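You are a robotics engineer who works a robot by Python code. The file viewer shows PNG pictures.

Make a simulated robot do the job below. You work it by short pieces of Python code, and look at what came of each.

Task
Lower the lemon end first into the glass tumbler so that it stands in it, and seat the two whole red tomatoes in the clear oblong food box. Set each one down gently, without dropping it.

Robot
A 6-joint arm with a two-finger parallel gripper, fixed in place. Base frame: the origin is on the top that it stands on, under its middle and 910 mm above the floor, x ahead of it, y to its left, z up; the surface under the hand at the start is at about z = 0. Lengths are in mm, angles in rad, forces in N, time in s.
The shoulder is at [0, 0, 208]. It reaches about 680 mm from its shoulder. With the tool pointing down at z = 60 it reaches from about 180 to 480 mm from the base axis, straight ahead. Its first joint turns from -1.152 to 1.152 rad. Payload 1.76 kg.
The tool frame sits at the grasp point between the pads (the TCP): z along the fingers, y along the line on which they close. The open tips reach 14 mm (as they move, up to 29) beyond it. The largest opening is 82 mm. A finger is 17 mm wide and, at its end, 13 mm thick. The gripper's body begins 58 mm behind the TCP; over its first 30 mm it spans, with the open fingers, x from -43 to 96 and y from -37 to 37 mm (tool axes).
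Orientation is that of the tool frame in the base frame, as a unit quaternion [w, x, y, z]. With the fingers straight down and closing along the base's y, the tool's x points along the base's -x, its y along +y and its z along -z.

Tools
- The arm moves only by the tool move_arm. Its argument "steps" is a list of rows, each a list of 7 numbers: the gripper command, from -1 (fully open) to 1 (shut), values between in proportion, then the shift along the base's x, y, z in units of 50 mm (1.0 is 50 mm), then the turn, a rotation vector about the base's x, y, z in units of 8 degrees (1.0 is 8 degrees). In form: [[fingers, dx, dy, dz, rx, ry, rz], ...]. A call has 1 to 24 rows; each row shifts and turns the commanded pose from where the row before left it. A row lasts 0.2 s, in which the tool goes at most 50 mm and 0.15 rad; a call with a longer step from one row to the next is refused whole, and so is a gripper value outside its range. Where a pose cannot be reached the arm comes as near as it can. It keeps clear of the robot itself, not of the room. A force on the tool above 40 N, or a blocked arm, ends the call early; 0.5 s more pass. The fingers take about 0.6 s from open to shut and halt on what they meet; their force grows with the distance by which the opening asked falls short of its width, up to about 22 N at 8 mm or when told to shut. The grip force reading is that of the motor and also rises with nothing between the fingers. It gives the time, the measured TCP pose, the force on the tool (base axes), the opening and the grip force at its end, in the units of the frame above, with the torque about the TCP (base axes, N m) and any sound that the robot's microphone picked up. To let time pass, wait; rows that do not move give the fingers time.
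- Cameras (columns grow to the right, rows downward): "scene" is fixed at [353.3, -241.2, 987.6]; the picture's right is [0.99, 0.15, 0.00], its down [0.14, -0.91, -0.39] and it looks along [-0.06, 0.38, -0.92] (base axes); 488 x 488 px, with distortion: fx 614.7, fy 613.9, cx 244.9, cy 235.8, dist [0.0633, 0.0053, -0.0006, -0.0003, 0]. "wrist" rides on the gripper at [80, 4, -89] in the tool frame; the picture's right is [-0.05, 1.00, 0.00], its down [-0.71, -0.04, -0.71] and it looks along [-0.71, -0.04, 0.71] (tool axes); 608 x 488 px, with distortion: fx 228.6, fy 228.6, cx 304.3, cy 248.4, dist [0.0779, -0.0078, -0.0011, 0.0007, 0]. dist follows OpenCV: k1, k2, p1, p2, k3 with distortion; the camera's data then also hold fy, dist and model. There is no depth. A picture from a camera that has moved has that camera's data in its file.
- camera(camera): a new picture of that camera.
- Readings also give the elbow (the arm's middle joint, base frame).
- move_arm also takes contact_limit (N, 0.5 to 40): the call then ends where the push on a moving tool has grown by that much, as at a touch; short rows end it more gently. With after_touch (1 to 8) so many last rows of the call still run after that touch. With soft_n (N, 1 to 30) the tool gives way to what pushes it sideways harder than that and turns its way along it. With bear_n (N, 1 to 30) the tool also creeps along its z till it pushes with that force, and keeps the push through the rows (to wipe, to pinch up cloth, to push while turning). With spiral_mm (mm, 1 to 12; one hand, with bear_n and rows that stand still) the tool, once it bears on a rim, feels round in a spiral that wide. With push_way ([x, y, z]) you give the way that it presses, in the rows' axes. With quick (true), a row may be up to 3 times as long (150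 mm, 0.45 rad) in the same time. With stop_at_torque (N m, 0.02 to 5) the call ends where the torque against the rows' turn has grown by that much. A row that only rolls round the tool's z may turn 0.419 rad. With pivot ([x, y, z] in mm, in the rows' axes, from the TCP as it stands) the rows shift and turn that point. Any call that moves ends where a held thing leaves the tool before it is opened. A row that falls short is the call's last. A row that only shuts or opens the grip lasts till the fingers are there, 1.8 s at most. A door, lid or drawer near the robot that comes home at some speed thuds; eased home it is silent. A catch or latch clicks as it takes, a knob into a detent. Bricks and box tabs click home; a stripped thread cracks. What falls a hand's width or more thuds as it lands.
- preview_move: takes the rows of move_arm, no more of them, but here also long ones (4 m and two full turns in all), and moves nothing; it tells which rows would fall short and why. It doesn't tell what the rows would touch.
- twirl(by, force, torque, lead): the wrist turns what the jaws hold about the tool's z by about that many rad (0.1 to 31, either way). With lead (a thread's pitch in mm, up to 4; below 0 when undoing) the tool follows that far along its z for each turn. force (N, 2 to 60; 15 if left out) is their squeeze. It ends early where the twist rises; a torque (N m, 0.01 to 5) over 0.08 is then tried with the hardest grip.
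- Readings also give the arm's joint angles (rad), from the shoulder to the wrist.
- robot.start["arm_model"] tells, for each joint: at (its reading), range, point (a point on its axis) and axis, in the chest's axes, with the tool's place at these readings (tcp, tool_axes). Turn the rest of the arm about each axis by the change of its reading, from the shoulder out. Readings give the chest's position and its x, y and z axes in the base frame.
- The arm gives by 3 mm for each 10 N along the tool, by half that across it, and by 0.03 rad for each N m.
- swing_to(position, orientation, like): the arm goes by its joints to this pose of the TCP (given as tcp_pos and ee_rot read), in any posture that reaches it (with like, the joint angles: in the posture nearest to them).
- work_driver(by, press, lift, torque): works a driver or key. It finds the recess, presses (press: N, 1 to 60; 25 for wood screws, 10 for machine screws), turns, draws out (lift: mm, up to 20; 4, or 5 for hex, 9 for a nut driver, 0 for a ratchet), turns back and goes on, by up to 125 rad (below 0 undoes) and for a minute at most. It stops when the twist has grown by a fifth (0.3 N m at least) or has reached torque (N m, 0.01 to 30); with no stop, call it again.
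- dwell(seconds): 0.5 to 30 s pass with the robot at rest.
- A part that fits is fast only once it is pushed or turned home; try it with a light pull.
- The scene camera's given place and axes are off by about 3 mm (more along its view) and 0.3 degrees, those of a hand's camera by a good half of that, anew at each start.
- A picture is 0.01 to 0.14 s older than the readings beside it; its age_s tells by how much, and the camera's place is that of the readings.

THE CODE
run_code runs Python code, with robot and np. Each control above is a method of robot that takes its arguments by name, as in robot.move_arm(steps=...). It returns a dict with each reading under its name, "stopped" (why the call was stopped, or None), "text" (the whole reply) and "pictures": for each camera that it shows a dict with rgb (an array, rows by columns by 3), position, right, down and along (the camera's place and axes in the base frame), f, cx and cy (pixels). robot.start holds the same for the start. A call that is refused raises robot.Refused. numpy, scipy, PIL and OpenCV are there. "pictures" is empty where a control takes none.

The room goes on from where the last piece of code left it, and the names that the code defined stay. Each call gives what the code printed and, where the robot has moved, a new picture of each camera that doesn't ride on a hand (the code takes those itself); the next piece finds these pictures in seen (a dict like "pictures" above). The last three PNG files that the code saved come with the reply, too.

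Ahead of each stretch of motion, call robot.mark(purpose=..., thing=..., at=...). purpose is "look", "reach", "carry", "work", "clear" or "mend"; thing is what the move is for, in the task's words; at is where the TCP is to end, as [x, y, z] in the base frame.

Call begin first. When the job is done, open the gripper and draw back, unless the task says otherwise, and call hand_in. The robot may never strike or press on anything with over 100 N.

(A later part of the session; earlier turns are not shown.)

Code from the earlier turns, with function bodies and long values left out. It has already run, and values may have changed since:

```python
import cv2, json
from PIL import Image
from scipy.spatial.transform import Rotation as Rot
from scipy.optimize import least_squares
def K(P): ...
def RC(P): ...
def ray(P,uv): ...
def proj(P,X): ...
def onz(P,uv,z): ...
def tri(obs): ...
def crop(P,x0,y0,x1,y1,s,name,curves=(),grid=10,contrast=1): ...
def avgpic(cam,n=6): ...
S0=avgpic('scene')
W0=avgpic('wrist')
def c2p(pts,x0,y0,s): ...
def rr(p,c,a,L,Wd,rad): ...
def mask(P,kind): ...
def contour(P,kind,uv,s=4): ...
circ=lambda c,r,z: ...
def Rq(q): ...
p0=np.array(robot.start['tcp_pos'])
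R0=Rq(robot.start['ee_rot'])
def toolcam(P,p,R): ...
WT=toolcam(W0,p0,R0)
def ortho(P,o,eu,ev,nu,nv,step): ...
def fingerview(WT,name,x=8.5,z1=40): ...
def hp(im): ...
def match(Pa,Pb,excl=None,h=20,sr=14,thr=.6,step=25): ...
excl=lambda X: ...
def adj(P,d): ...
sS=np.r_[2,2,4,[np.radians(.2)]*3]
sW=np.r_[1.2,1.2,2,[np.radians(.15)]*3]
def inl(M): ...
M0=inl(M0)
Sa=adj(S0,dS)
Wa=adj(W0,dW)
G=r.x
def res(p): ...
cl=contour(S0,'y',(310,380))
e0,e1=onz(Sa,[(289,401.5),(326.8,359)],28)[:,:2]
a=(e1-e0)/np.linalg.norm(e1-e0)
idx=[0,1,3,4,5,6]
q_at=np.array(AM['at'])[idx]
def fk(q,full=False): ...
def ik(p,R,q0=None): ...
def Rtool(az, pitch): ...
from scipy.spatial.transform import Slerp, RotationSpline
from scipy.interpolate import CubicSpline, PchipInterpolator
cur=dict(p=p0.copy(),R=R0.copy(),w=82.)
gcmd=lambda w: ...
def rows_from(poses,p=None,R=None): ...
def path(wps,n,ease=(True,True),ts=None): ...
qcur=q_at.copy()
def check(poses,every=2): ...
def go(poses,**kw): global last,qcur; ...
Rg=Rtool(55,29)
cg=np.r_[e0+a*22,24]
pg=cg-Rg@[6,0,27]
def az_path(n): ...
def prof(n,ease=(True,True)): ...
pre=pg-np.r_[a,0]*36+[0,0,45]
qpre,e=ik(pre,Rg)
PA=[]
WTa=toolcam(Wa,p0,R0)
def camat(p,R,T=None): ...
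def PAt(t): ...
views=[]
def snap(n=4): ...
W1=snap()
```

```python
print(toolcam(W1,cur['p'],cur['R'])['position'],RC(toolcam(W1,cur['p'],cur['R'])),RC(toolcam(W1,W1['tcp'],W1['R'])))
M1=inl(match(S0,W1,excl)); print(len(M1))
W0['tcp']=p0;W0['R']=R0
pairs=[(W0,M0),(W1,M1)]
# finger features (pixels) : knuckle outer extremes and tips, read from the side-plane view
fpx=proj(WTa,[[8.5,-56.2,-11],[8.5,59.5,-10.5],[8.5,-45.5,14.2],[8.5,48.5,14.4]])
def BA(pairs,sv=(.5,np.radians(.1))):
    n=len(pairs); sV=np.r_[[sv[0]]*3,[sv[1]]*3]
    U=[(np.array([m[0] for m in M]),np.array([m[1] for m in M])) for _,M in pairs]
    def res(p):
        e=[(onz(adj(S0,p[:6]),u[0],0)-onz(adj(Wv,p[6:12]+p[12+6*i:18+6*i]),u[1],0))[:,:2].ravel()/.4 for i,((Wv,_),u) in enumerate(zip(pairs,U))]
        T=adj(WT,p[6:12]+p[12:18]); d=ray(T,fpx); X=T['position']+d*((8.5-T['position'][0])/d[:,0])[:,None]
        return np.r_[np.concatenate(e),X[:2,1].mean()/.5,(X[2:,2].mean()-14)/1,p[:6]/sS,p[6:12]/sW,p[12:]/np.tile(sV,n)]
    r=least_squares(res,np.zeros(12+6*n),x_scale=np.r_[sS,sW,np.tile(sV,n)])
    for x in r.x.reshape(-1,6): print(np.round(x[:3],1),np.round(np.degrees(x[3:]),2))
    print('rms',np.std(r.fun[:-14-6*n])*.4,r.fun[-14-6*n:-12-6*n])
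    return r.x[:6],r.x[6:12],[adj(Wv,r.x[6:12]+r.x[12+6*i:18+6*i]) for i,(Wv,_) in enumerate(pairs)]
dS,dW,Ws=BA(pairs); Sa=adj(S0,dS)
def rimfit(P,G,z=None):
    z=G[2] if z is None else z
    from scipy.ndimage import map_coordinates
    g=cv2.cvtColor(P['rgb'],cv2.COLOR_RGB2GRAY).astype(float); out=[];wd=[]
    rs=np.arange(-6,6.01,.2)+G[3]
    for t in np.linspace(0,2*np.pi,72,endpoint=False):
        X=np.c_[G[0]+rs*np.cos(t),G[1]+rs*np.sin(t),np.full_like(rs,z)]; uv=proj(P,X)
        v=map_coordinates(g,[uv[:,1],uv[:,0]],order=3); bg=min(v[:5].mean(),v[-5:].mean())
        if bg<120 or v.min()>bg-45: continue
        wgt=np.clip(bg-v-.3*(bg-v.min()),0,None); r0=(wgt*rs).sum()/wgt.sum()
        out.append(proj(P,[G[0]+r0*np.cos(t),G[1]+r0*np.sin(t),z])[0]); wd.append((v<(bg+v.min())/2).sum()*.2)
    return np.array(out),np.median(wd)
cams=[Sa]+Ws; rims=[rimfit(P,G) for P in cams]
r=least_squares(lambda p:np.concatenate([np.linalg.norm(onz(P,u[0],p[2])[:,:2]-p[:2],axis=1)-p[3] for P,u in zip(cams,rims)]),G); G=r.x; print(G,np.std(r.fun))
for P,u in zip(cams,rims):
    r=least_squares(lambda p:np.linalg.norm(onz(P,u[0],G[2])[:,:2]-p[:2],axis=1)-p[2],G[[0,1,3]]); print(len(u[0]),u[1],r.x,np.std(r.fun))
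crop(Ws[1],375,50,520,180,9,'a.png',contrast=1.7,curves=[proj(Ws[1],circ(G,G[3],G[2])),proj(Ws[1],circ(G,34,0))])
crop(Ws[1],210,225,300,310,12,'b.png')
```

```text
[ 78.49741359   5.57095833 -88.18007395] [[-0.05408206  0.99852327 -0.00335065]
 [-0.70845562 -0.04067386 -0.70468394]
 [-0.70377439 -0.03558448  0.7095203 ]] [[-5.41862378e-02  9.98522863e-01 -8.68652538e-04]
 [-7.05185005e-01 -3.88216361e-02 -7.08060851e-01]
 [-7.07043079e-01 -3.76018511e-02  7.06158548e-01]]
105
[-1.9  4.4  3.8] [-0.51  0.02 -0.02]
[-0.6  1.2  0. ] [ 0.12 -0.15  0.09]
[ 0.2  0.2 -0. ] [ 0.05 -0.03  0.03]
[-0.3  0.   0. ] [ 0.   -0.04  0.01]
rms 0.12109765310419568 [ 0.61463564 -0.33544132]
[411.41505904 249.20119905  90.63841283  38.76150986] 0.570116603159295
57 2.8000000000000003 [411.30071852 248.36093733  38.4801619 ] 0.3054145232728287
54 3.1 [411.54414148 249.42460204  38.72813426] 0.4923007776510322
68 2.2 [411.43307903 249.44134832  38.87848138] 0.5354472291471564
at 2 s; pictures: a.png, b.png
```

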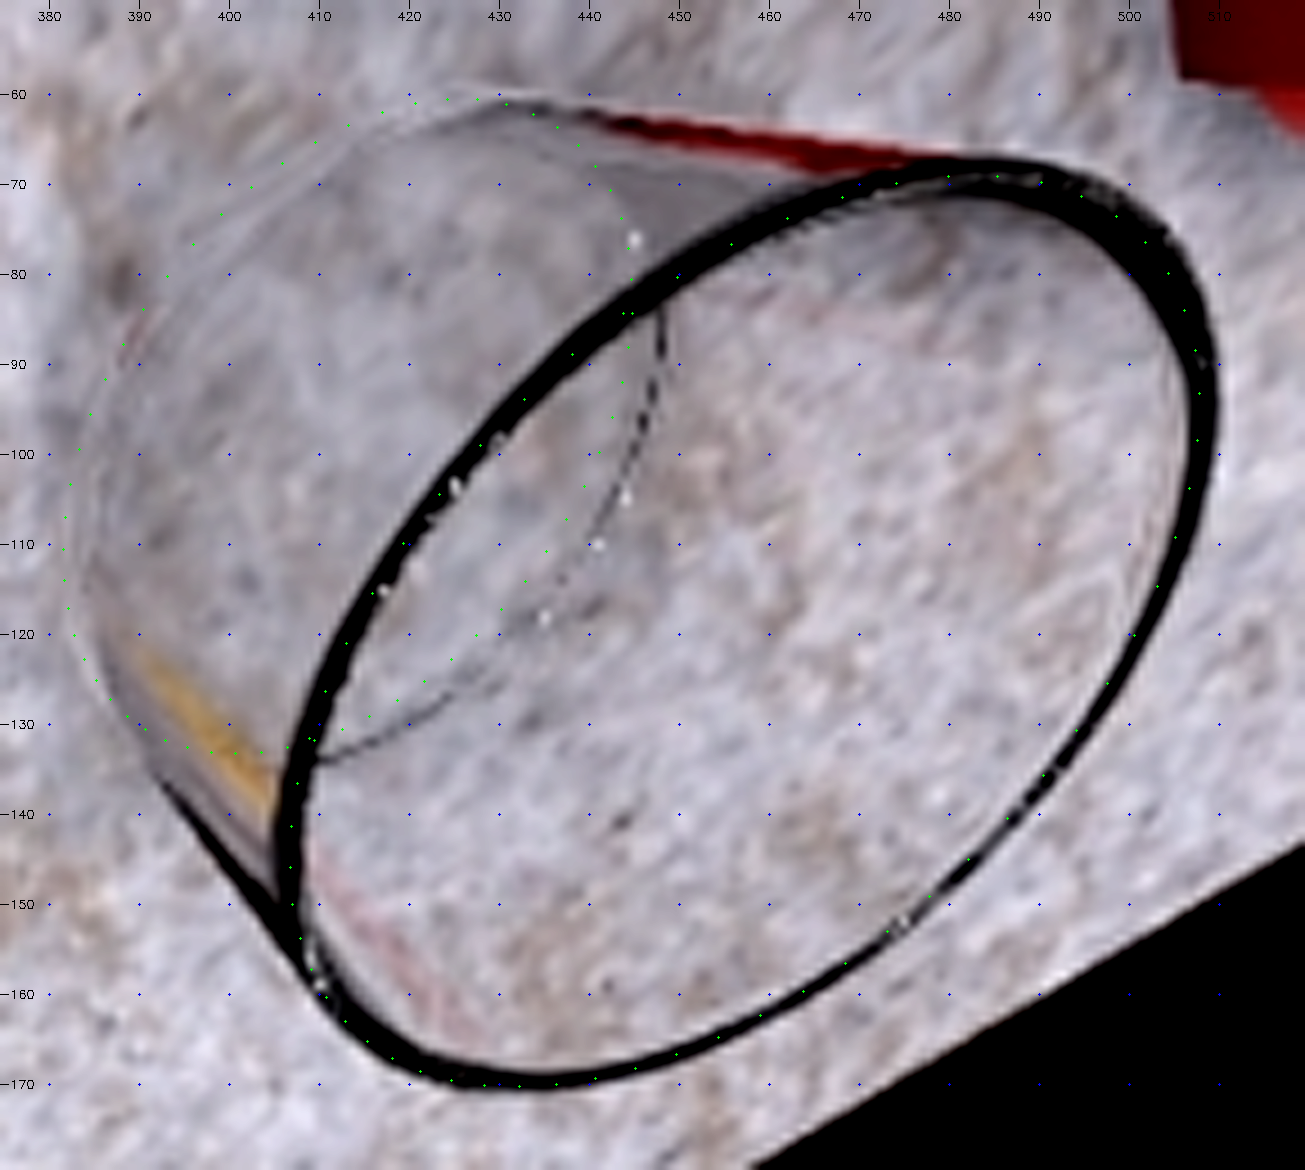

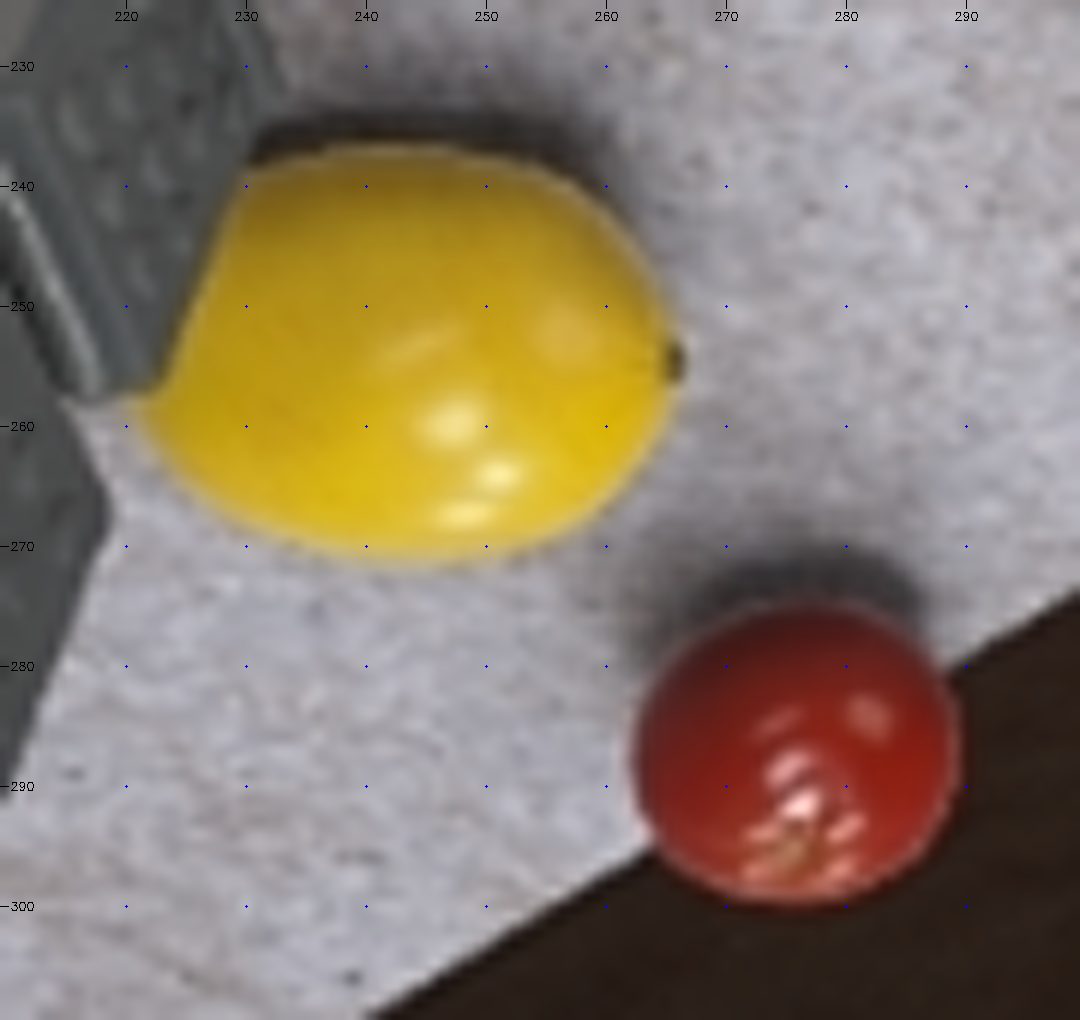

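```python
stem,e=tri([(Sa,np.array([326.6,359])),(Ws[1],np.array([265.8,254.7]))]);print(stem,e)
tip,e=tri([(Sa,np.array([289,401.5])),(Ws[0],np.array([160.3,227.5]))]);print(tip,e)
d=stem-tip;print(np.linalg.norm(d),np.degrees(np.arctan2(d[1],d[0])),np.degrees(np.arcsin(d[2]/np.linalg.norm(d))))
fl1=c2p([(661,330),(652,400),(638,460),(598,545),(563,582),(470,682),(400,724),(330,758)],375,50,9)
flS=c2p([(345,523),(510,538),(590,580),(625,612),(665,660)],290,150,14)
fl0=c2p([(460,232)],305,195,14)
r=least_squares(lambda p:np.concatenate([np.linalg.norm(onz(P,u,p[0])[:,:2]-G[:2],axis=1)-p[1] for P,u in((Ws[1],fl1),(Sa,flS),(Ws[0],fl0))]),[8,31]);print(r.x,np.round(r.fun,1))
for z in (4,6,8,10,12): print(z,[np.round((np.linalg.norm(onz(P,u,z)[:,:2]-G[:2],axis=1)).mean(),1) for P,u in((Ws[1],fl1),(Sa,flS),(Ws[0],fl0))])
def ellfit(obs,c0,r0):
    D=[(P['position'],ray(P,c[::5])) for P,c in obs]
    def res(p):
        A=np.diag(1/p[3:6])@Rot.from_euler('z',-p[6]).as_matrix(); out=[]
        for o,d in D:
            oo=A@(o-p[:3]);dd=d@A.T;dd/=np.linalg.norm(dd,axis=1)[:,None]
            out.append((np.linalg.norm(np.cross(dd,oo),axis=1)-1)*27)
        return np.concatenate(out)
    r=least_squares(res,np.r_[c0,r0,.5],loss='soft_l1',f_scale=.5); return r.x,np.std(r.fun)
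T1,e=ellfit([(Sa,contour(S0,'r',(208,276))),(Ws[0],contour(W0,'r',(228,142))),(Ws[1],contour(W1,'r',(185,70)))],[241,83,25],[30,29,25]);print(T1,e)
T2,e=ellfit([(Sa,contour(S0,'r',(381,412))),(Ws[1],contour(W1,'r',(276,285)))],[536,-92,24],[28,27,24]);print(T2,e)
print('teal',onz(Ws[1],[(20,352),(55,365)],0))
PB=[PAt(t) for t in .26+prof(20)*.74]; check(PB); print(robot.preview_move(steps=rows_from(PB))['text'])
```

```text
[446.46467199 -28.99930766  35.11332001] [array([-0.13,  0.09]), array([0.16, 0.05])]
[398.21496387 -97.38549405  16.92851594] [array([ 0.34, -0.17]), array([-0.28, -0.23])]
85.64690257818026 54.79521131131525 12.258518608817344
[10.63971614 32.33839952] [ 0.   0.   0.6  0.8 -0.5 -0.3 -1.  -0.2  0.2 -0.5 -0.1  0.   0.9 -0.1]
4 [np.float64(36.2), np.float64(35.5), np.float64(27.4)]
6 [np.float64(35.0), np.float64(34.6), np.float64(28.9)]
8 [np.float64(33.8), np.float64(33.6), np.float64(30.3)]
10 [np.float64(32.7), np.float64(32.7), np.float64(31.8)]
12 [np.float64(31.5), np.float64(31.8), np.float64(33.2)]
[241.65874402  82.40490947  24.84202686  29.94732413  28.27064721
  18.80494593  -0.3093978 ] 0.3102676980967519
[536.21263685 -93.0522071   26.13026481  27.6718548   26.76271301
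  20.46279672  -3.33694611] 1.088901265135614
teal [[ 300.07429165 -708.49685785    0.        ]
 [ 378.30762264 -760.28214801    0.        ]]
max step 23.977489814647218 0.1273266909650938
0 [328. 133. 212.] [-0.33  0.3   1.44 -0.2   1.34  1.19] 0.0 [[86, 30, 421], [275, 94, 414], [319, 120, 406]] cam [249. 187. 292.]
2 [349. 113. 198.] [-0.24  0.35  1.41 -0.27  1.29  1.28] 0.0 [[100, 24, 416], [294, 71, 401], [338, 96, 392]] cam [276. 173. 280.]
4 [377.  80. 180.] [-0.09  0.45  1.36 -0.41  1.22  1.44] 0.0 [[121, 10, 406], [319, 27, 383], [363, 52, 372]] cam [315. 146. 266.]
6 [396.  44. 162.] [ 0.07  0.53  1.32 -0.57  1.15  1.6 ] 0.0 [[138, -9, 394], [335, -22, 363], [379, 3, 351]] cam [347. 112. 255.]
8 [408.   9. 149.] [ 0.22  0.62  1.26 -0.75  1.08  1.78] 0.0 [[150, -33, 382], [342, -76, 344], [384, -49, 333]] cam [371.  74. 249.]
10 [412. -24. 137.] [ 0.37  0.7   1.23 -0.92  1.    1.95] 0.0 [[156, -60, 369], [338, -130, 323], [380, -102, 312]] cam [387.  32. 245.]
12 [410. -56. 124.] [ 0.51  0.78  1.21 -1.07  0.89  2.08] 0.0 [[157, -88, 355], [323, -181, 297], [365, -153, 287]] cam [393. -14. 241.]
14 [402. -85. 110.] [ 0.65  0.86  1.23 -1.19  0.77  2.17] 0.0 [[152, -116, 340], [298, -228, 263], [340, -201, 253]] cam [390. -62. 232.]
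16 [ 388. -112.   91.] [ 0.8   0.97  1.25 -1.3   0.64  2.23] 0.0 [[143, -146, 317], [263, -270, 217], [306, -243, 209]] cam [ 377. -112.  216.]
18 [ 376. -128.   79.] [ 0.89  1.06  1.24 -1.38  0.57  2.26] 0.0 [[134, -166, 298], [237, -293, 184], [281, -267, 177]] cam [ 363. -144.  202.]
19 [ 373. -132.   77.] [ 0.91  1.08  1.24 -1.4   0.56  2.26] 0.0 [[132, -170, 294], [232, -297, 177], [276, -271, 171]] cam [ 360. -151.  200.]
every row is in reach
at 2 s; pictures: scene
```

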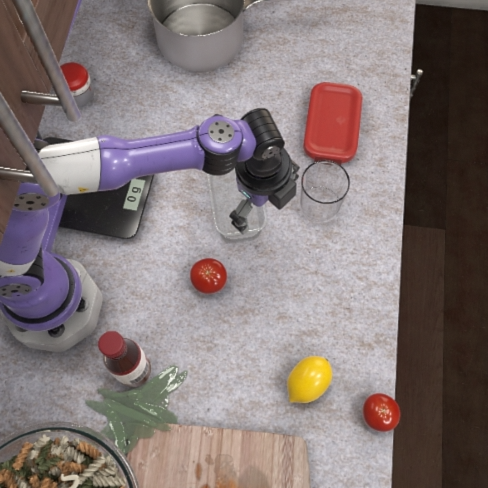

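```python
from scipy.optimize import minimize
# lemon profile from the silhouette, axis from tip to stem
ax=(stem-tip)/np.linalg.norm(stem-tip)
def profile(P,c,tip,ax,ss):
    d=ray(P,c);o=P['position'];out=[]
    side=np.cross(ax,tip-o);side/=np.linalg.norm(side)
    for s in ss:
        C=tip+ax*s; t=((C-o)@ax)/(d@ax); X=o+d*t[:,None]-C; r=np.linalg.norm(X,axis=1); sg=X@side
        out.append((r[sg>0].min(),r[sg<0].min()))
    return np.array(out)
from scipy.ndimage import gaussian_filter1d
cls=gaussian_filter1d(cl,4,axis=0,mode='wrap'); ss=np.arange(0,87,1.)
pr=profile(Sa,cls,tip,ax,ss); rl=gaussian_filter1d(pr.mean(1),1.2,mode='nearest')
for s in range(12,40,2): print(s,np.round(pr[s],1),round(2*rl[s],1),round(np.gradient(rl)[s],2))
FP=[(0,6),(1,9.5),(2.5,11.8),(5,13),(10,12.5),(17,11.7)]+[(24.5-6.4*np.cos(t),10.6+6.4*np.sin(t)) for t in np.linspace(0,np.pi,13)]
FP=np.array(FP)
def gclear(r,z):
    rin=32.5+(z-10.6)*(37.5-32.5)/79
    return np.where(z<89.7,rin-r,np.where(r<41,np.hypot(r-38.75,z-89.7)-1.25,z-91))
def evalg(s,v,rel,beta,h):
    # corner of the pad at (s,v); lemon leans by beta; gripper leans by rel-beta
    hw=np.sqrt(np.interp(s,ss,rl)**2-v*v)
    b=np.radians(beta);g=np.radians(rel-beta)
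    A=np.array([np.sin(b),-np.cos(b)]);V=np.array([np.cos(b),np.sin(b)])
    Z=np.array([-np.sin(g),-np.cos(g)]);X=np.array([np.cos(g),-np.sin(g)])
    e=np.linspace(0,17,35); se=s+(-X@A)*e; ve=v+(-X@V)*e; hh=np.sqrt(np.clip(np.interp(se,ss,rl)**2-ve**2,0,None)); k=hh.argmax(); hw=hh[k]
    r_=np.interp(se[k],ss,rl); slope=np.hypot(r_*np.interp(se[k],ss,np.gradient(rl)),ve[k])/hw
    L=np.r_[(ss[:,None]-s)*A+(rl[:,None]-v)*V,(ss[:,None]-s)*A+(-rl[:,None]-v)*V]
    c=np.array([h,10.3-L[:,1].min()]); L=L+c
    cl_l=gclear(np.abs(L[:,0]),L[:,1]).min()
    F=np.array([c-Z*t-X*x for t,y in FP for x in(0,4,8.5,13,17)]);Y=np.repeat(FP[:,1],5)+hw
    cf=gclear(np.hypot(F[:,0],Y),F[:,1]).min()
    drop=next(d for d in np.arange(0,40,.5) if gclear(np.hypot(F[:,0],Y),F[:,1]+d).min()>0.2)
    return 2*hw,slope,cf,cl_l,drop,c[1]
for v,rel in((0,40),(4,38),(8,36)):
  for s in (18,19,20,21,22,23,24,26,28):
    best=min(((evalg(s,v,rel,b,h),b,h) for b in (0,5,10) for h in np.arange(-4,14,1.)),key=lambda x:(x[0][3]<1,x[0][4],-x[0][2]))
    print(v,s,np.round(best[0],2),best[1:])
```

```text
12 [13.7 14.3] 27.8 1.24
14 [16.1 16.6] 32.5 1.09
16 [18.3 18.3] 36.7 1.02
18 [20.5 20.2] 40.6 0.88
20 [22.  21.7] 43.7 0.69
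22 [23.3 23. ] 46.2 0.57
24 [24.  24.2] 48.2 0.48
26 [25.3 24.8] 50.0 0.38
28 [25.8 25.6] 51.4 0.34
30 [26.5 26.1] 52.6 0.28
32 [27.2 27. ] 53.7 0.27
34 [27.1 27.9] 54.8 0.26
36 [27.6 27.7] 55.6 0.16
38 [28.  27.9] 56.4 0.27
0 18 [  40.57    0.88    7.75 -187.47    0.     93.59] (10, np.float64(-1.0))
0 19 [  42.22    0.77    6.48 -187.65    0.     92.6 ] (10, np.float64(-1.0))
0 20 [  43.67    0.69    5.29 -187.82    0.     91.62] (10, np.float64(-1.0))
0 21 [  44.98    0.62    4.18 -187.99    0.     90.63] (10, np.float64(-1.0))
0 22 [  46.17    0.57    3.16 -188.17    0.     89.65] (10, np.float64(-1.0))
0 23 [  47.24    0.52    2.26 -188.34    0.     88.66] (10, np.float64(-1.0))
0 24 [  48.24    0.48    1.57 -189.52    0.     87.68] (10, np.float64(-2.0))
0 26 [  49.98    0.38   -0.42 -190.86    1.     85.71] (10, np.float64(-3.0))
0 28 [  51.36    0.34   -1.28 -191.21    5.     83.74] (10, np.float64(-3.0))
4 18 [  39.78    0.92    8.54 -191.41    0.     94.28] (10, np.float64(-1.0))
4 19 [  41.46    0.81    7.26 -191.59    0.     93.3 ] (10, np.float64(-1.0))
4 20 [  42.93    0.73    6.05 -191.76    0.     92.31] (10, np.float64(-1.0))
4 21 [  44.26    0.66    4.91 -191.93    0.     91.33] (10, np.float64(-1.0))
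4 22 [  45.47    0.6     3.84 -192.11    0.     90.34] (10, np.float64(-1.0))
4 23 [  46.56    0.55    2.86 -192.28    0.     89.36] (10, np.float64(-1.0))
4 24 [  47.58    0.52    2.03 -192.46    0.     88.37] (10, np.float64(-1.0))
4 26 [  49.33    0.41    0.31 -193.8     0.     86.4 ] (10, np.float64(-2.0))
4 28 [  50.74    0.37   -0.92 -194.15    2.5    84.43] (10, np.float64(-2.0))
8 18 [  37.29    1.05    9.96 -195.35    0.     94.98] (10, np.float64(-1.0))
8 19 [  39.07    0.93    8.64 -195.53    0.     93.99] (10, np.float64(-1.0))
8 20 [  40.64    0.84    7.4  -195.7     0.     93.01] (10, np.float64(-1.0))
8 21 [  42.04    0.77    6.24 -195.87    0.     92.02] (10, np.float64(-1.0))
8 22 [  43.3     0.71    5.15 -196.05    0.     91.04] (10, np.float64(-1.0))
8 23 [  44.45    0.66    4.14 -196.22    0.     90.05] (10, np.float64(-1.0))
8 24 [  45.51    0.62    3.24 -196.39    0.     89.07] (10, np.float64(-1.0))
8 26 [  47.37    0.52    1.55 -197.74    0.     87.1 ] (10, np.float64(-2.0))
8 28 [ 4.8920e+01  4.5000e-01  4.0000e-02 -1.9809e+02  1.0000e+00  8.5130e+01] (10, np.float64(-2.0))
at 2 s; pictures: none, as the robot has not moved
```

```python
print(np.round(pr[:5],1),np.round(pr[-6:],1))
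rm=pr.mean(1); rm[rm>35]=0; rl=gaussian_filter1d(rm,1.2,mode='nearest'); print(np.round(2*rl,1))
for v,rel in((0,40),(4,38),(8,36)):
  for s in (18,19,20,21,22,23,24,26,28):
    best=min(((evalg(s,v,rel,b,h),b,h) for b in (0,5,10) for h in np.arange(-8,14,1.)),key=lambda x:(x[0][3]<1,x[0][4],-x[0][2]))
    print(v,s,np.round(best[0],2),best[1:])
```

```text
[[21.3 21.6]
 [ 5.2  5.5]
 [ 2.2  2.4]
 [ 3.8  4.3]
 [ 4.9  5.4]] [[11.5 11.8]
 [ 8.7 10.7]
 [ 6.5  8.2]
 [ 4.6  5.5]
 [ 1.5  1.9]
 [36.7 36. ]]
[31.6 19.8 11.2  8.9  9.9 11.6 13.4 15.4 17.6 20.1 22.7 25.3 27.8 30.3
 32.5 34.6 36.7 38.7 40.6 42.2 43.7 45.  46.2 47.2 48.2 49.2 50.  50.7
 51.4 52.  52.6 53.1 53.7 54.2 54.8 55.3 55.6 55.9 56.4 57.  57.7 58.4
 59.  59.3 59.1 58.9 58.9 59.3 60.2 61.4 62.6 62.6 57.9 44.1 27.8 26.5
 36.9 36.1 20.2  6.2  1.   0.1  0.1  1.   6.1 20.6 41.2 55.4 59.2 57.6
 54.1 50.3 46.6 43.6 41.4 39.5 37.6 35.1 32.  29.  26.1 22.8 18.9 14.4
  9.6  5.   1.9]
0 18 [40.57  0.88  2.98  1.42  0.   78.3 ] (0, np.float64(-2.0))
0 19 [42.22  0.77  1.8   1.42  0.   77.3 ] (0, np.float64(-2.0))
0 20 [43.67  0.69  0.67  1.42  0.   76.3 ] (0, np.float64(-2.0))
0 21 [44.98  0.62 -0.27  1.42  1.   75.3 ] (0, np.float64(-2.0))
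0 22 [46.17  0.57 -2.5   2.42  2.5  74.3 ] (0, np.float64(-1.0))
0 23 [47.24  0.52 -4.55  3.42  4.   73.3 ] (0, np.float64(0.0))
0 24 [48.24  0.48 -3.81  2.68 11.   72.15] (5, np.float64(-3.0))
0 26 [49.98  0.38 -5.3   1.51 17.   70.15] (5, np.float64(-4.0))
0 28 [51.36  0.34 -6.44  1.33 20.5  68.16] (5, np.float64(-4.0))
4 18 [39.78  0.92  3.78  1.91  0.   78.47] (5, np.float64(2.0))
4 19 [41.46  0.81  2.65  2.    0.   77.47] (5, np.float64(2.0))
4 20 [42.93  0.73  1.75  2.09  0.   76.48] (5, np.float64(2.0))
4 21 [44.26  0.66  0.75  2.96  0.   75.48] (5, np.float64(1.0))
4 22 [45.47  0.6  -0.4   2.87  1.   74.49] (5, np.float64(1.0))
4 23 [46.56  0.55 -1.92  1.35  3.   73.49] (5, np.float64(3.0))
4 24 [47.58  0.52 -2.93  1.7   7.   72.49] (5, np.float64(0.0))
4 26 [49.33  0.41 -4.12  1.81 16.5  70.24] (10, np.float64(-2.0))
4 28 [50.74  0.37 -5.62  1.46 18.5  68.27] (10, np.float64(-2.0))
8 18 [37.29  1.05  4.96  1.24  0.   78.82] (5, np.float64(3.0))
8 19 [39.07  0.93  3.88  1.15  0.   77.82] (5, np.float64(3.0))
8 20 [40.64  0.84  2.85  1.06  0.   76.83] (5, np.float64(3.0))
8 21 [42.04  0.77  1.9   1.49  0.   75.86] (10, np.float64(3.0))
8 22 [43.3   0.71  1.23  1.67  0.   74.88] (10, np.float64(3.0))
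8 23 [44.45  0.66  0.33  2.39  0.   73.89] (10, np.float64(2.0))
8 24 [45.51  0.62 -0.95  1.01  1.5  72.91] (10, np.float64(4.0))
8 26 [47.37  0.52 -2.82  1.87 10.   70.94] (10, np.float64(2.0))
8 28 [48.92  0.45 -5.46  1.52 17.5  68.97] (10, np.float64(2.0))
at 2 s; pictures: none, as the robot has not moved
```

```python
r=go(PB); W2=snap(); print(toolcam(W2,W2['tcp'],W2['R'])['position'],toolcam(W2,cur['p'],cur['R'])['position'])
```

```text
time_s: 6.3
tcp_pos: [373.5, -132.3, 76.8]
ee_rot: [-0.232, 0.765, 0.397, 0.451]
contact_force: [-0.9, -0.2, 0.2]
moment: [0.03, 0.03, -0.02]
grip_width: 65.7
gripper_force: 0.2
joint angles: [0.909, 1.082, 0.0, 1.241, -1.398, 0.555, 2.26]
elbow: [132.5, -171.0, 293.3]
joints allow a turn about the tool's z of: [0.698, -5.236]
chest position: [-0.8, 0.7, 208.4]
chest axes: [[1.0, 0.0, 0.0], [0.0, 1.0, 0.0], [0.0, 0.0, 1.0]]
err [ 0.1 -0.7 -0. ] [-0.14 -0.12 -0.25]
[ 78.70143542   3.88897085 -87.49959982] [ 78.51960838   3.87570064 -87.83460523]
at 6 s; pictures: scene, w.png
```

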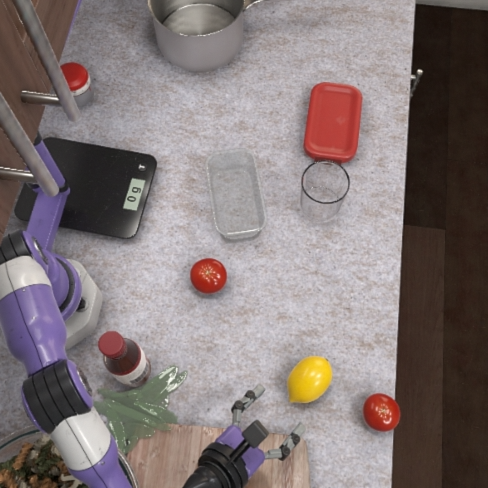

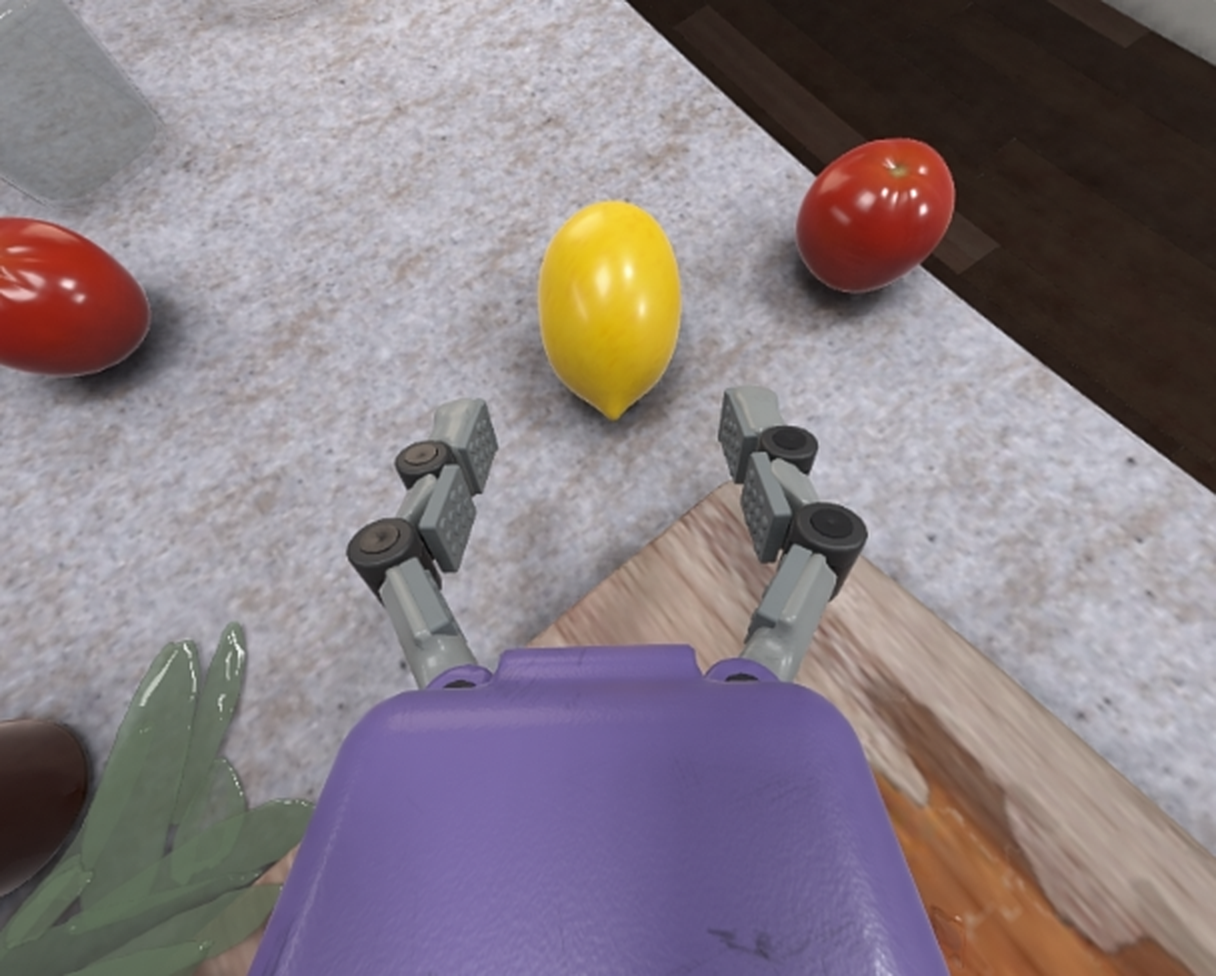

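```python
S2=avgpic('scene',4)
excl2=lambda X: excl(X) or X[1]<-125
M2=inl(match(S0,W2,excl2,step=15)); print(len(M2))
pairs=[(W0,M0),(W1,M1),(W2,M2)]
dS,dW,Ws=BA(pairs,sv=(.8,np.radians(.15))); Sa=adj(S0,dS); Wc=Ws[2]
cl2=gaussian_filter1d(contour(W2,'y',(305,150)),4,axis=0,mode='wrap')
tp=cl2[cl2[:,1].argmax()]; print(tp)
tip,e=tri([(Sa,np.array([289.2,401.3])),(Ws[0],np.array([160.3,227.5])),(Wc,tp+[0,.3])]);print(tip,e)
stem,e=tri([(Sa,np.array([326.6,359])),(Ws[1],np.array([265.8,254.7]))]);print(stem,e)
ax=(stem-tip)/np.linalg.norm(stem-tip);print(np.linalg.norm(stem-tip),np.degrees(np.arctan2(ax[1],ax[0])),np.degrees(np.arcsin(ax[2])))
pr2=profile(Wc,cl2,tip,ax,ss);pr=profile(Sa,cls,tip,ax,ss)
for s in list(range(12,32,2))+list(range(32,86,6)): print(s,np.round(pr2[s],1),round(pr2[s].sum(),1),'|',np.round(pr[s],1),round(pr[s].sum(),1))
fingerview(toolcam(Wc,cur['p'],cur['R']),'a.png')
T2,e=ellfit([(Sa,contour(S0,'r',(381,412))),(Ws[1],contour(W1,'r',(276,285))),(Wc,contour(W2,'r',(437,110)))],[536,-92,24],[28,27,24]);print(T2,e)
print('board',tri([(Sa,np.array([303,438.5])),(Ws[0],np.array([142.5,236.5])),(Wc,np.array([363,242]))]))
F=lambda w:-10+np.sqrt(39.2**2-(w/2-10)**2)
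mk=np.array([[8.5,sg*y,F(65.7)-t] for sg in(1,-1) for t,y in [(0,32.85),(24.5,43.4),(51,43.6)]])
crop(adj(S2,dS),215,370,320,475,11,'b.png',curves=[proj(Sa,mk@cur['R'].T+cur['p'])],grid=0)
```

```text
216
[-2.4  4.3  4.8] [-0.51  0.01 -0.06]
[-0.3  0.9  0.1] [ 0.1  -0.08  0.05]
[0.2 0.3 0.1] [ 0.07 -0.06  0.04]
[-0.7  0.1 -0. ] [ 0.02 -0.08  0.01]
[ 0.4  0.1 -0.1] [ 0.01  0.06 -0.01]
rms 0.10597749972845677 [ 1.007571   -0.04616292]
[306.37394286 209.57468567]
[397.91020096 -97.10031163  16.69400045] [array([0.23, 0.08]), array([-0.2 , -0.24]), array([-0.12, -0.39])]
[446.01327266 -28.79108473  35.08415725] [array([-0.13,  0.09]), array([0.16, 0.05])]
85.54679335951901 54.8469536917655 12.413878806319614
12 [13.8 13.6] 27.4 | [13.9 14.2] 28.1
14 [16.2 15.7] 32.0 | [16.2 16.3] 32.6
16 [18.4 17.8] 36.2 | [18.5 18.2] 36.7
18 [20.2 19.5] 39.7 | [20.6 20.2] 40.9
20 [21.7 20.9] 42.6 | [22.2 21.8] 43.9
22 [23.  22.2] 45.2 | [23.4 22.9] 46.3
24 [24.  23.2] 47.3 | [24.1 23.9] 48.0
26 [25.  24.2] 49.1 | [25.4 25. ] 50.4
28 [25.6 25. ] 50.6 | [25.8 25.8] 51.6
30 [26.3 25.7] 52.0 | [26.5 26. ] 52.5
32 [26.8 26.2] 53.1 | [27.3 26.5] 53.8
38 [27.7 27.5] 55.2 | [28.  27.9] 55.9
44 [27.9 28.2] 56.1 | [29.5 28.2] 57.7
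50 [28.1 28.3] 56.3 | [32.3 30.1] 62.4
56 [27.5 27.9] 55.4 | [31.5 28.7] 60.2
62 [26.1 26.5] 52.6 | [56.8 75. ] 131.8
68 [23.4 24.4] 47.8 | [30.5 34.9] 65.4
74 [19.1 20.9] 39.9 | [21.6 21.7] 43.3
80 [12.7 13. ] 25.7 | [12.5 13.1] 25.6
[ 5.35611272e+02 -9.25890070e+01  2.39670701e+01  2.76281480e+01
  2.69526509e+01  2.23807174e+01 -1.34831992e-01] 1.1441732390793615
board (array([ 421.92309568, -146.09054459,   12.15658064]), [array([-1.55, -0.71]), array([-0.03, -0.85]), array([ 4.54, -2.43])])
at 6 s; pictures: a.png, b.png
```

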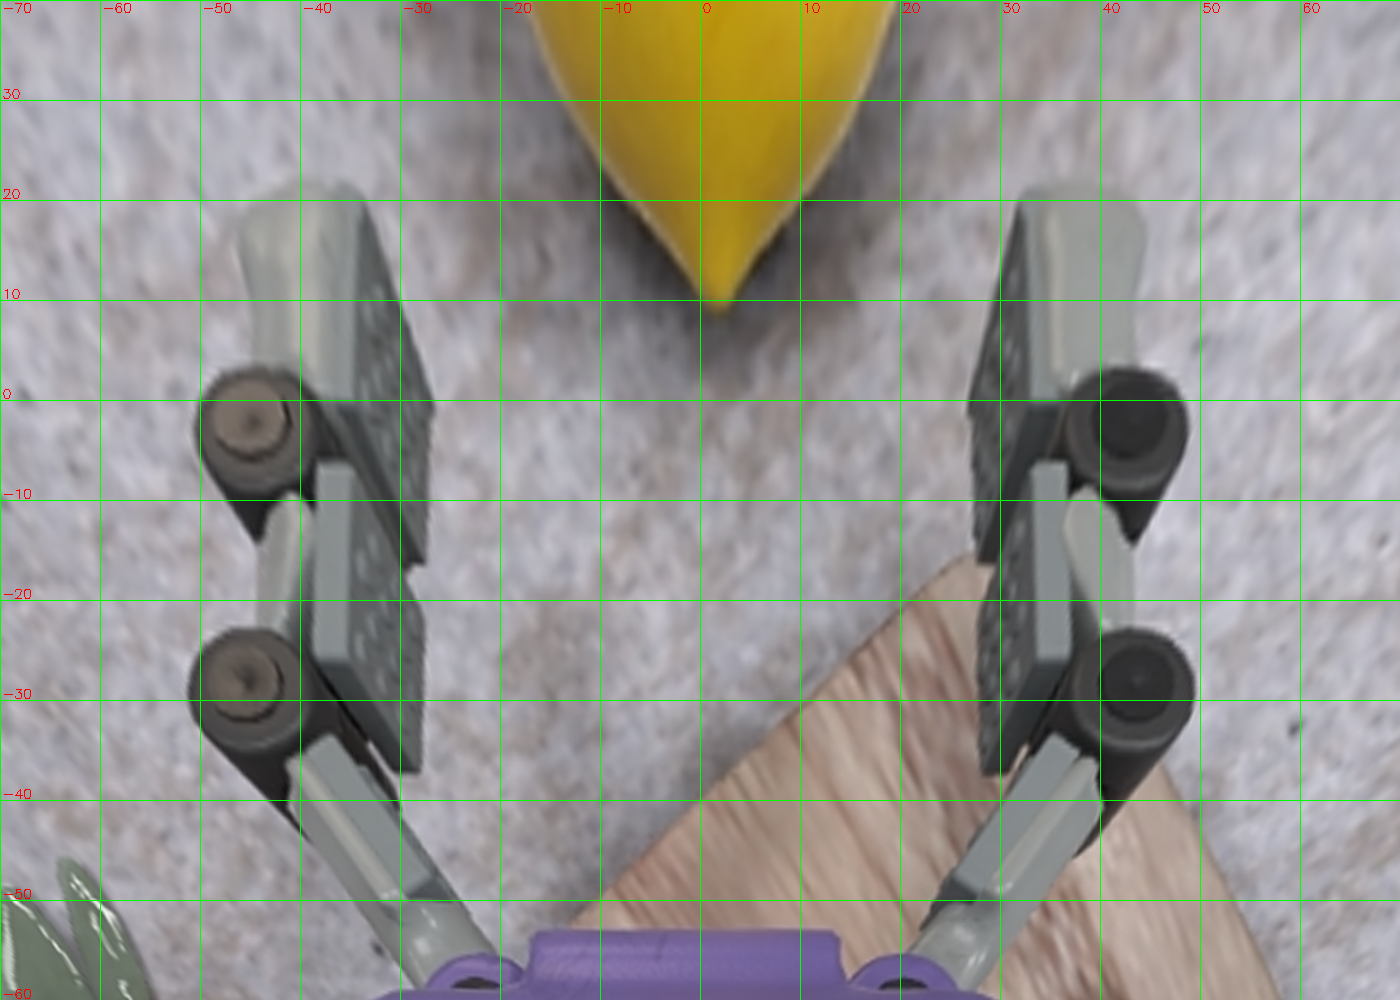

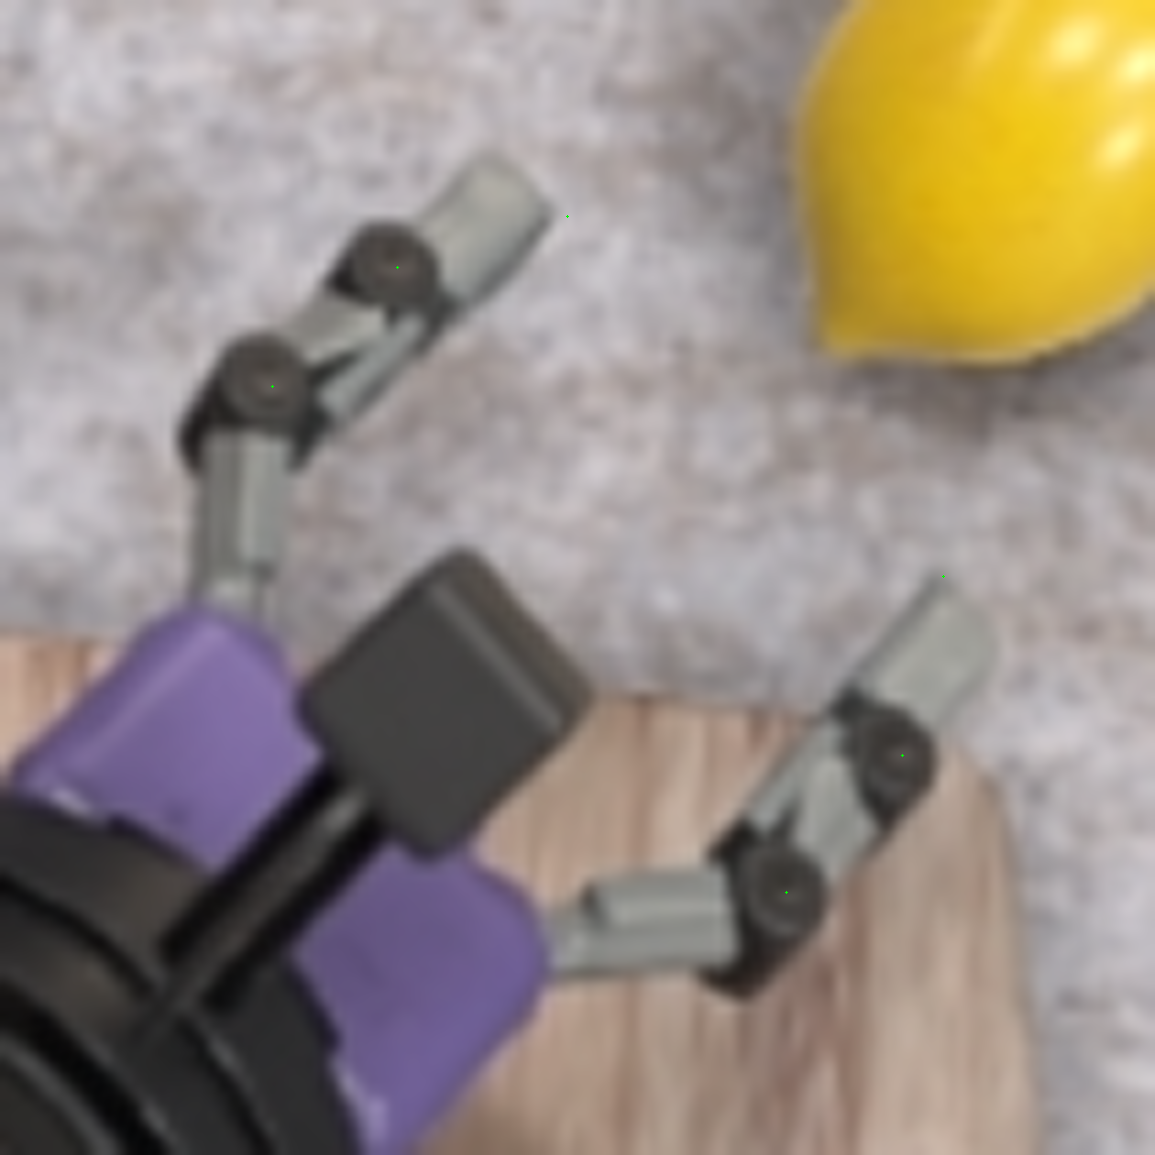

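```python
OFF=np.array([-.8,.7,0])
up=np.array([0,0,1.])-ax*ax[2]; up/=np.linalg.norm(up)
cg=tip+ax*22.6+up*3.5
Rg=Rtool(55.2,27); pg=cg-Rg@[8,0,26.4]-OFF; print(cg,pg,pg+Rg@[-43.5,0,-70])
PC=path([(pg+[-6,-9,14],Rg,58),(pg,Rg,54)],7); check(PC)
robot.mark(purpose='reach',thing='lemon',at=[float(x) for x in pg])
r=go(PC); W3=snap()
Wc=adj(W3,dW); fingerview(toolcam(Wc,cur['p']+OFF,cur['R']),'a.png',z1=50)
```

```text
[410.18500533 -79.66935832  24.97053623] [ 395.4875659  -102.66725143   29.82783323] [ 348.62111365 -170.099239     22.84838441]
max step 11.906073038463227 0.009984398172333098
0 [ 375. -130.   74.] [ 0.9   1.09  1.24 -1.4   0.55  2.26] 0.0 [[134, -170, 292], [233, -296, 174], [277, -269, 167]] cam [ 361. -149.  196.]
2 [ 383. -120.   58.] [ 0.87  1.15  1.22 -1.37  0.51  2.22] 0.0 [[141, -169, 281], [241, -288, 156], [285, -261, 149]] cam [ 368. -142.  180.]
4 [ 392. -109.   39.] [ 0.84  1.21  1.21 -1.34  0.47  2.19] 0.0 [[150, -167, 267], [250, -279, 136], [293, -251, 127]] cam [ 376. -132.  161.]
6 [ 395. -103.   30.] [ 0.82  1.23  1.2  -1.32  0.45  2.17] 0.0 [[154, -165, 262], [254, -273, 128], [297, -245, 118]] cam [ 380. -125.  152.]
time_s: 8.0
tcp_pos: [395.9, -102.7, 28.5]
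ee_rot: [-0.243, 0.755, 0.397, 0.463]
contact_force: [-0.4, -0.1, -1.1]
moment: [-0.03, 0.01, -0.01]
grip_width: 54.8
gripper_force: 0.0
joint angles: [0.82, 1.236, 0.0, 1.196, -1.323, 0.456, 2.169]
elbow: [153.4, -164.3, 262.2]
joints allow a turn about the tool's z of: [0.698, -5.061]
chest position: [-0.8, 0.7, 208.4]
chest axes: [[1.0, 0.0, 0.0], [0.0, 1.0, 0.0], [0.0, 0.0, 1.0]]
err [ 0.4 -0.  -1.3] [-0.01 -0.04  0.25]
at 8 s; pictures: scene, w.png, a.png
```

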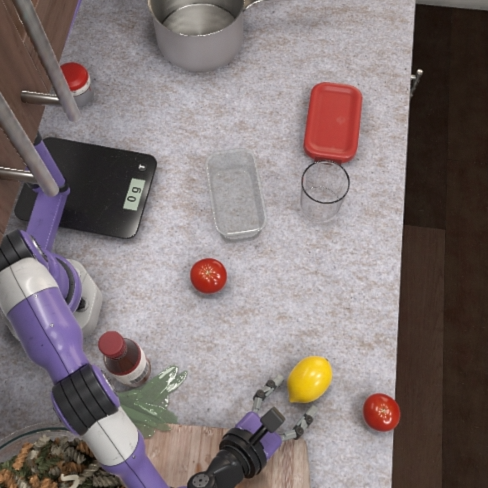

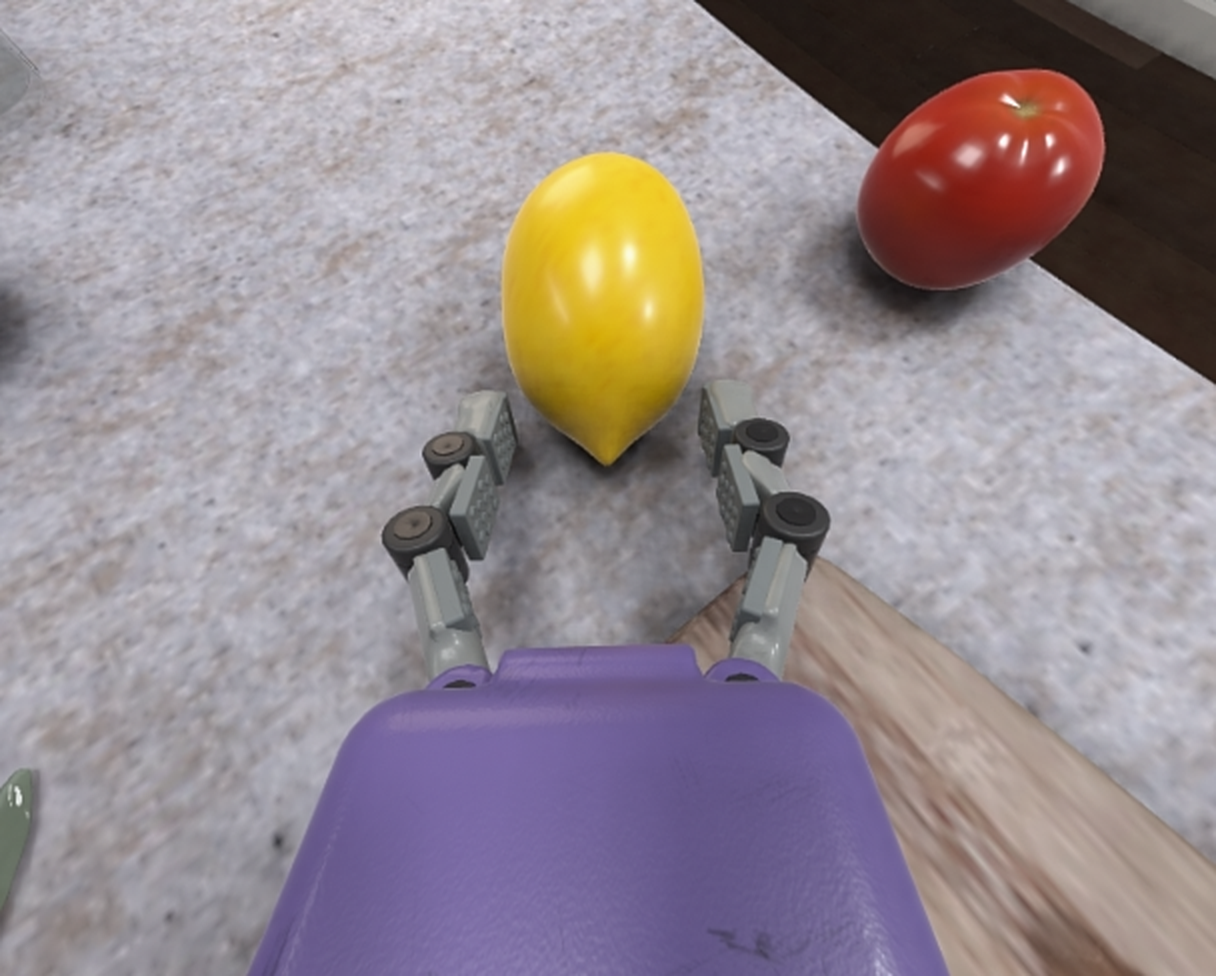

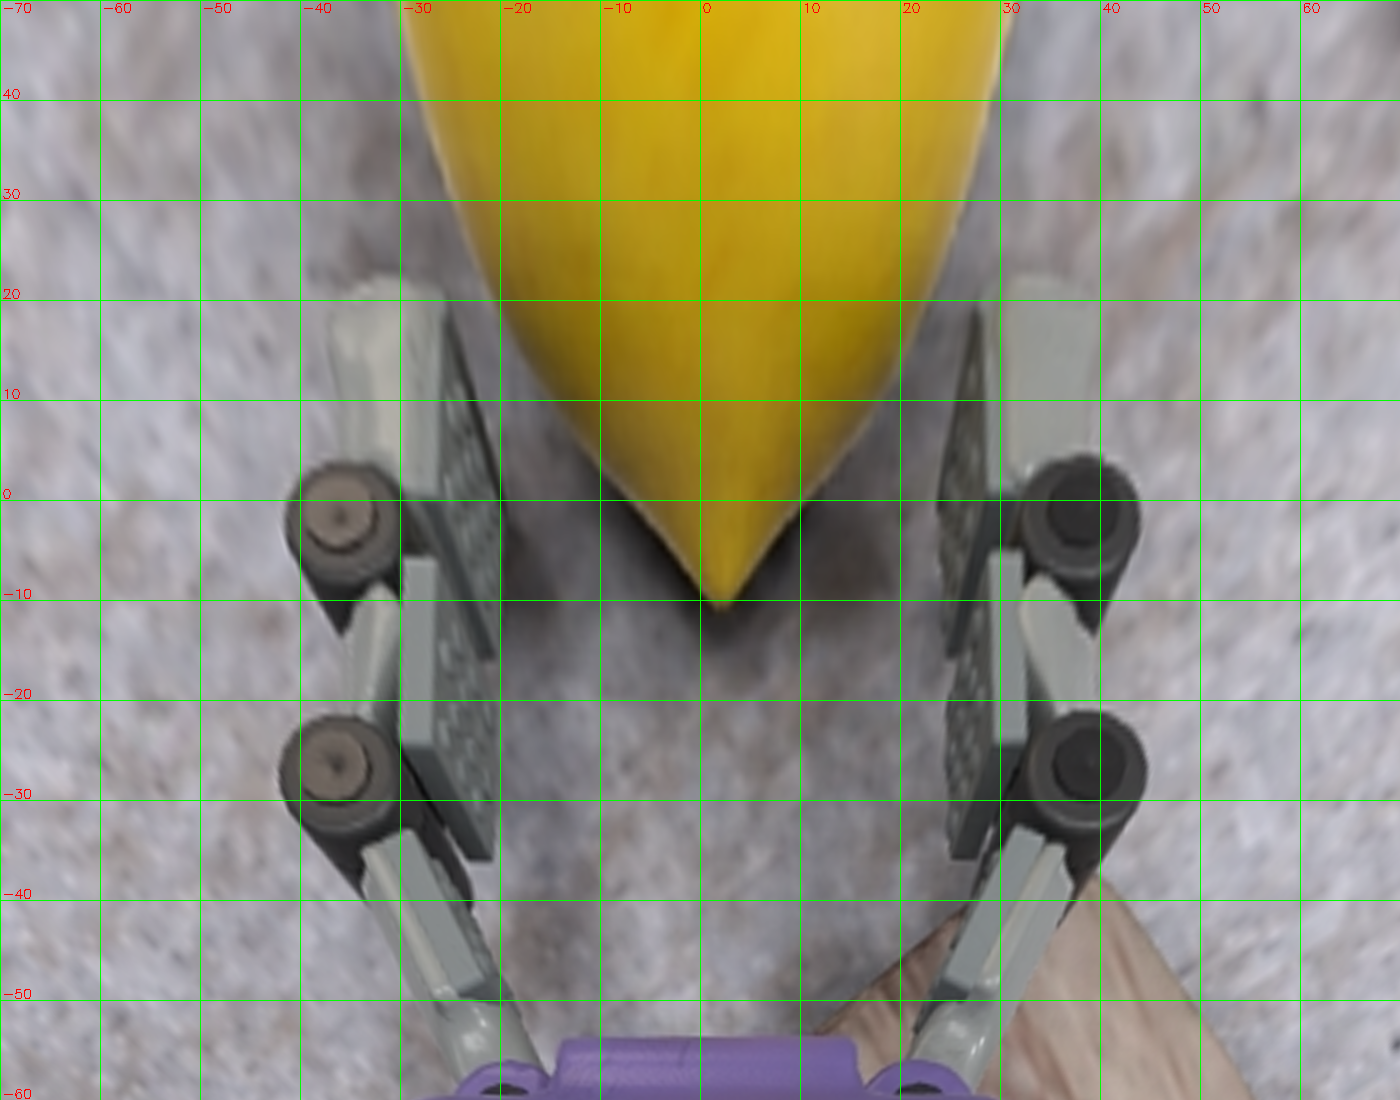

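```python
r=go([(cur['p'],cur['R'],w) for w in (46,41,36,36)]); W4=snap()
def fixedtool(Wv):
    T=dict(WTf); T['rgb']=Wv['rgb']; return T
WTf=toolcam(Ws[2],pre+OFF,Rtool(55,29))
fingerview(fixedtool(W4),'a.png',z1=50)
def leminfo(Wv,uv=(305,170)):
    c=contour(Wv,'y',uv); print('lemon px: tip',np.round(c[c[:,1].argmax()],1),'far',np.round(c[c[:,1].argmin()],1),'l/r',c[:,0].min(),c[:,0].max()); return c
leminfo(W3);leminfo(W4);
```

```text
time_s: 9.8
tcp_pos: [395.7, -103.1, 28.7]
ee_rot: [-0.242, 0.755, 0.396, 0.463]
contact_force: [0.3, -0.5, 1.1]
mean force: [-0.23, -0.49, 0.21]
moment: [0.0, -0.01, 0.02]
grip_width: 34.8
gripper_force: 0.1
joint angles: [0.822, 1.236, 0.0, 1.197, -1.323, 0.456, 2.168]
elbow: [153.1, -164.6, 259.3]
joints allow a turn about the tool's z of: [0.698, -5.061]
chest position: [-0.8, 0.7, 208.4]
chest axes: [[1.0, 0.0, 0.0], [0.0, 1.0, 0.0], [0.0, 0.0, 1.0]]
err [ 0.2 -0.4 -1.1] [-0.04 -0.06  0.11]
lemon px: tip [302.9 232.9] far [300.1  76.4] l/r 251.375 350.875
lemon px: tip [297.4 220.1] far [305.1  65.9] l/r 253.875 352.625
at 10 s; pictures: scene, w.png, a.png
```

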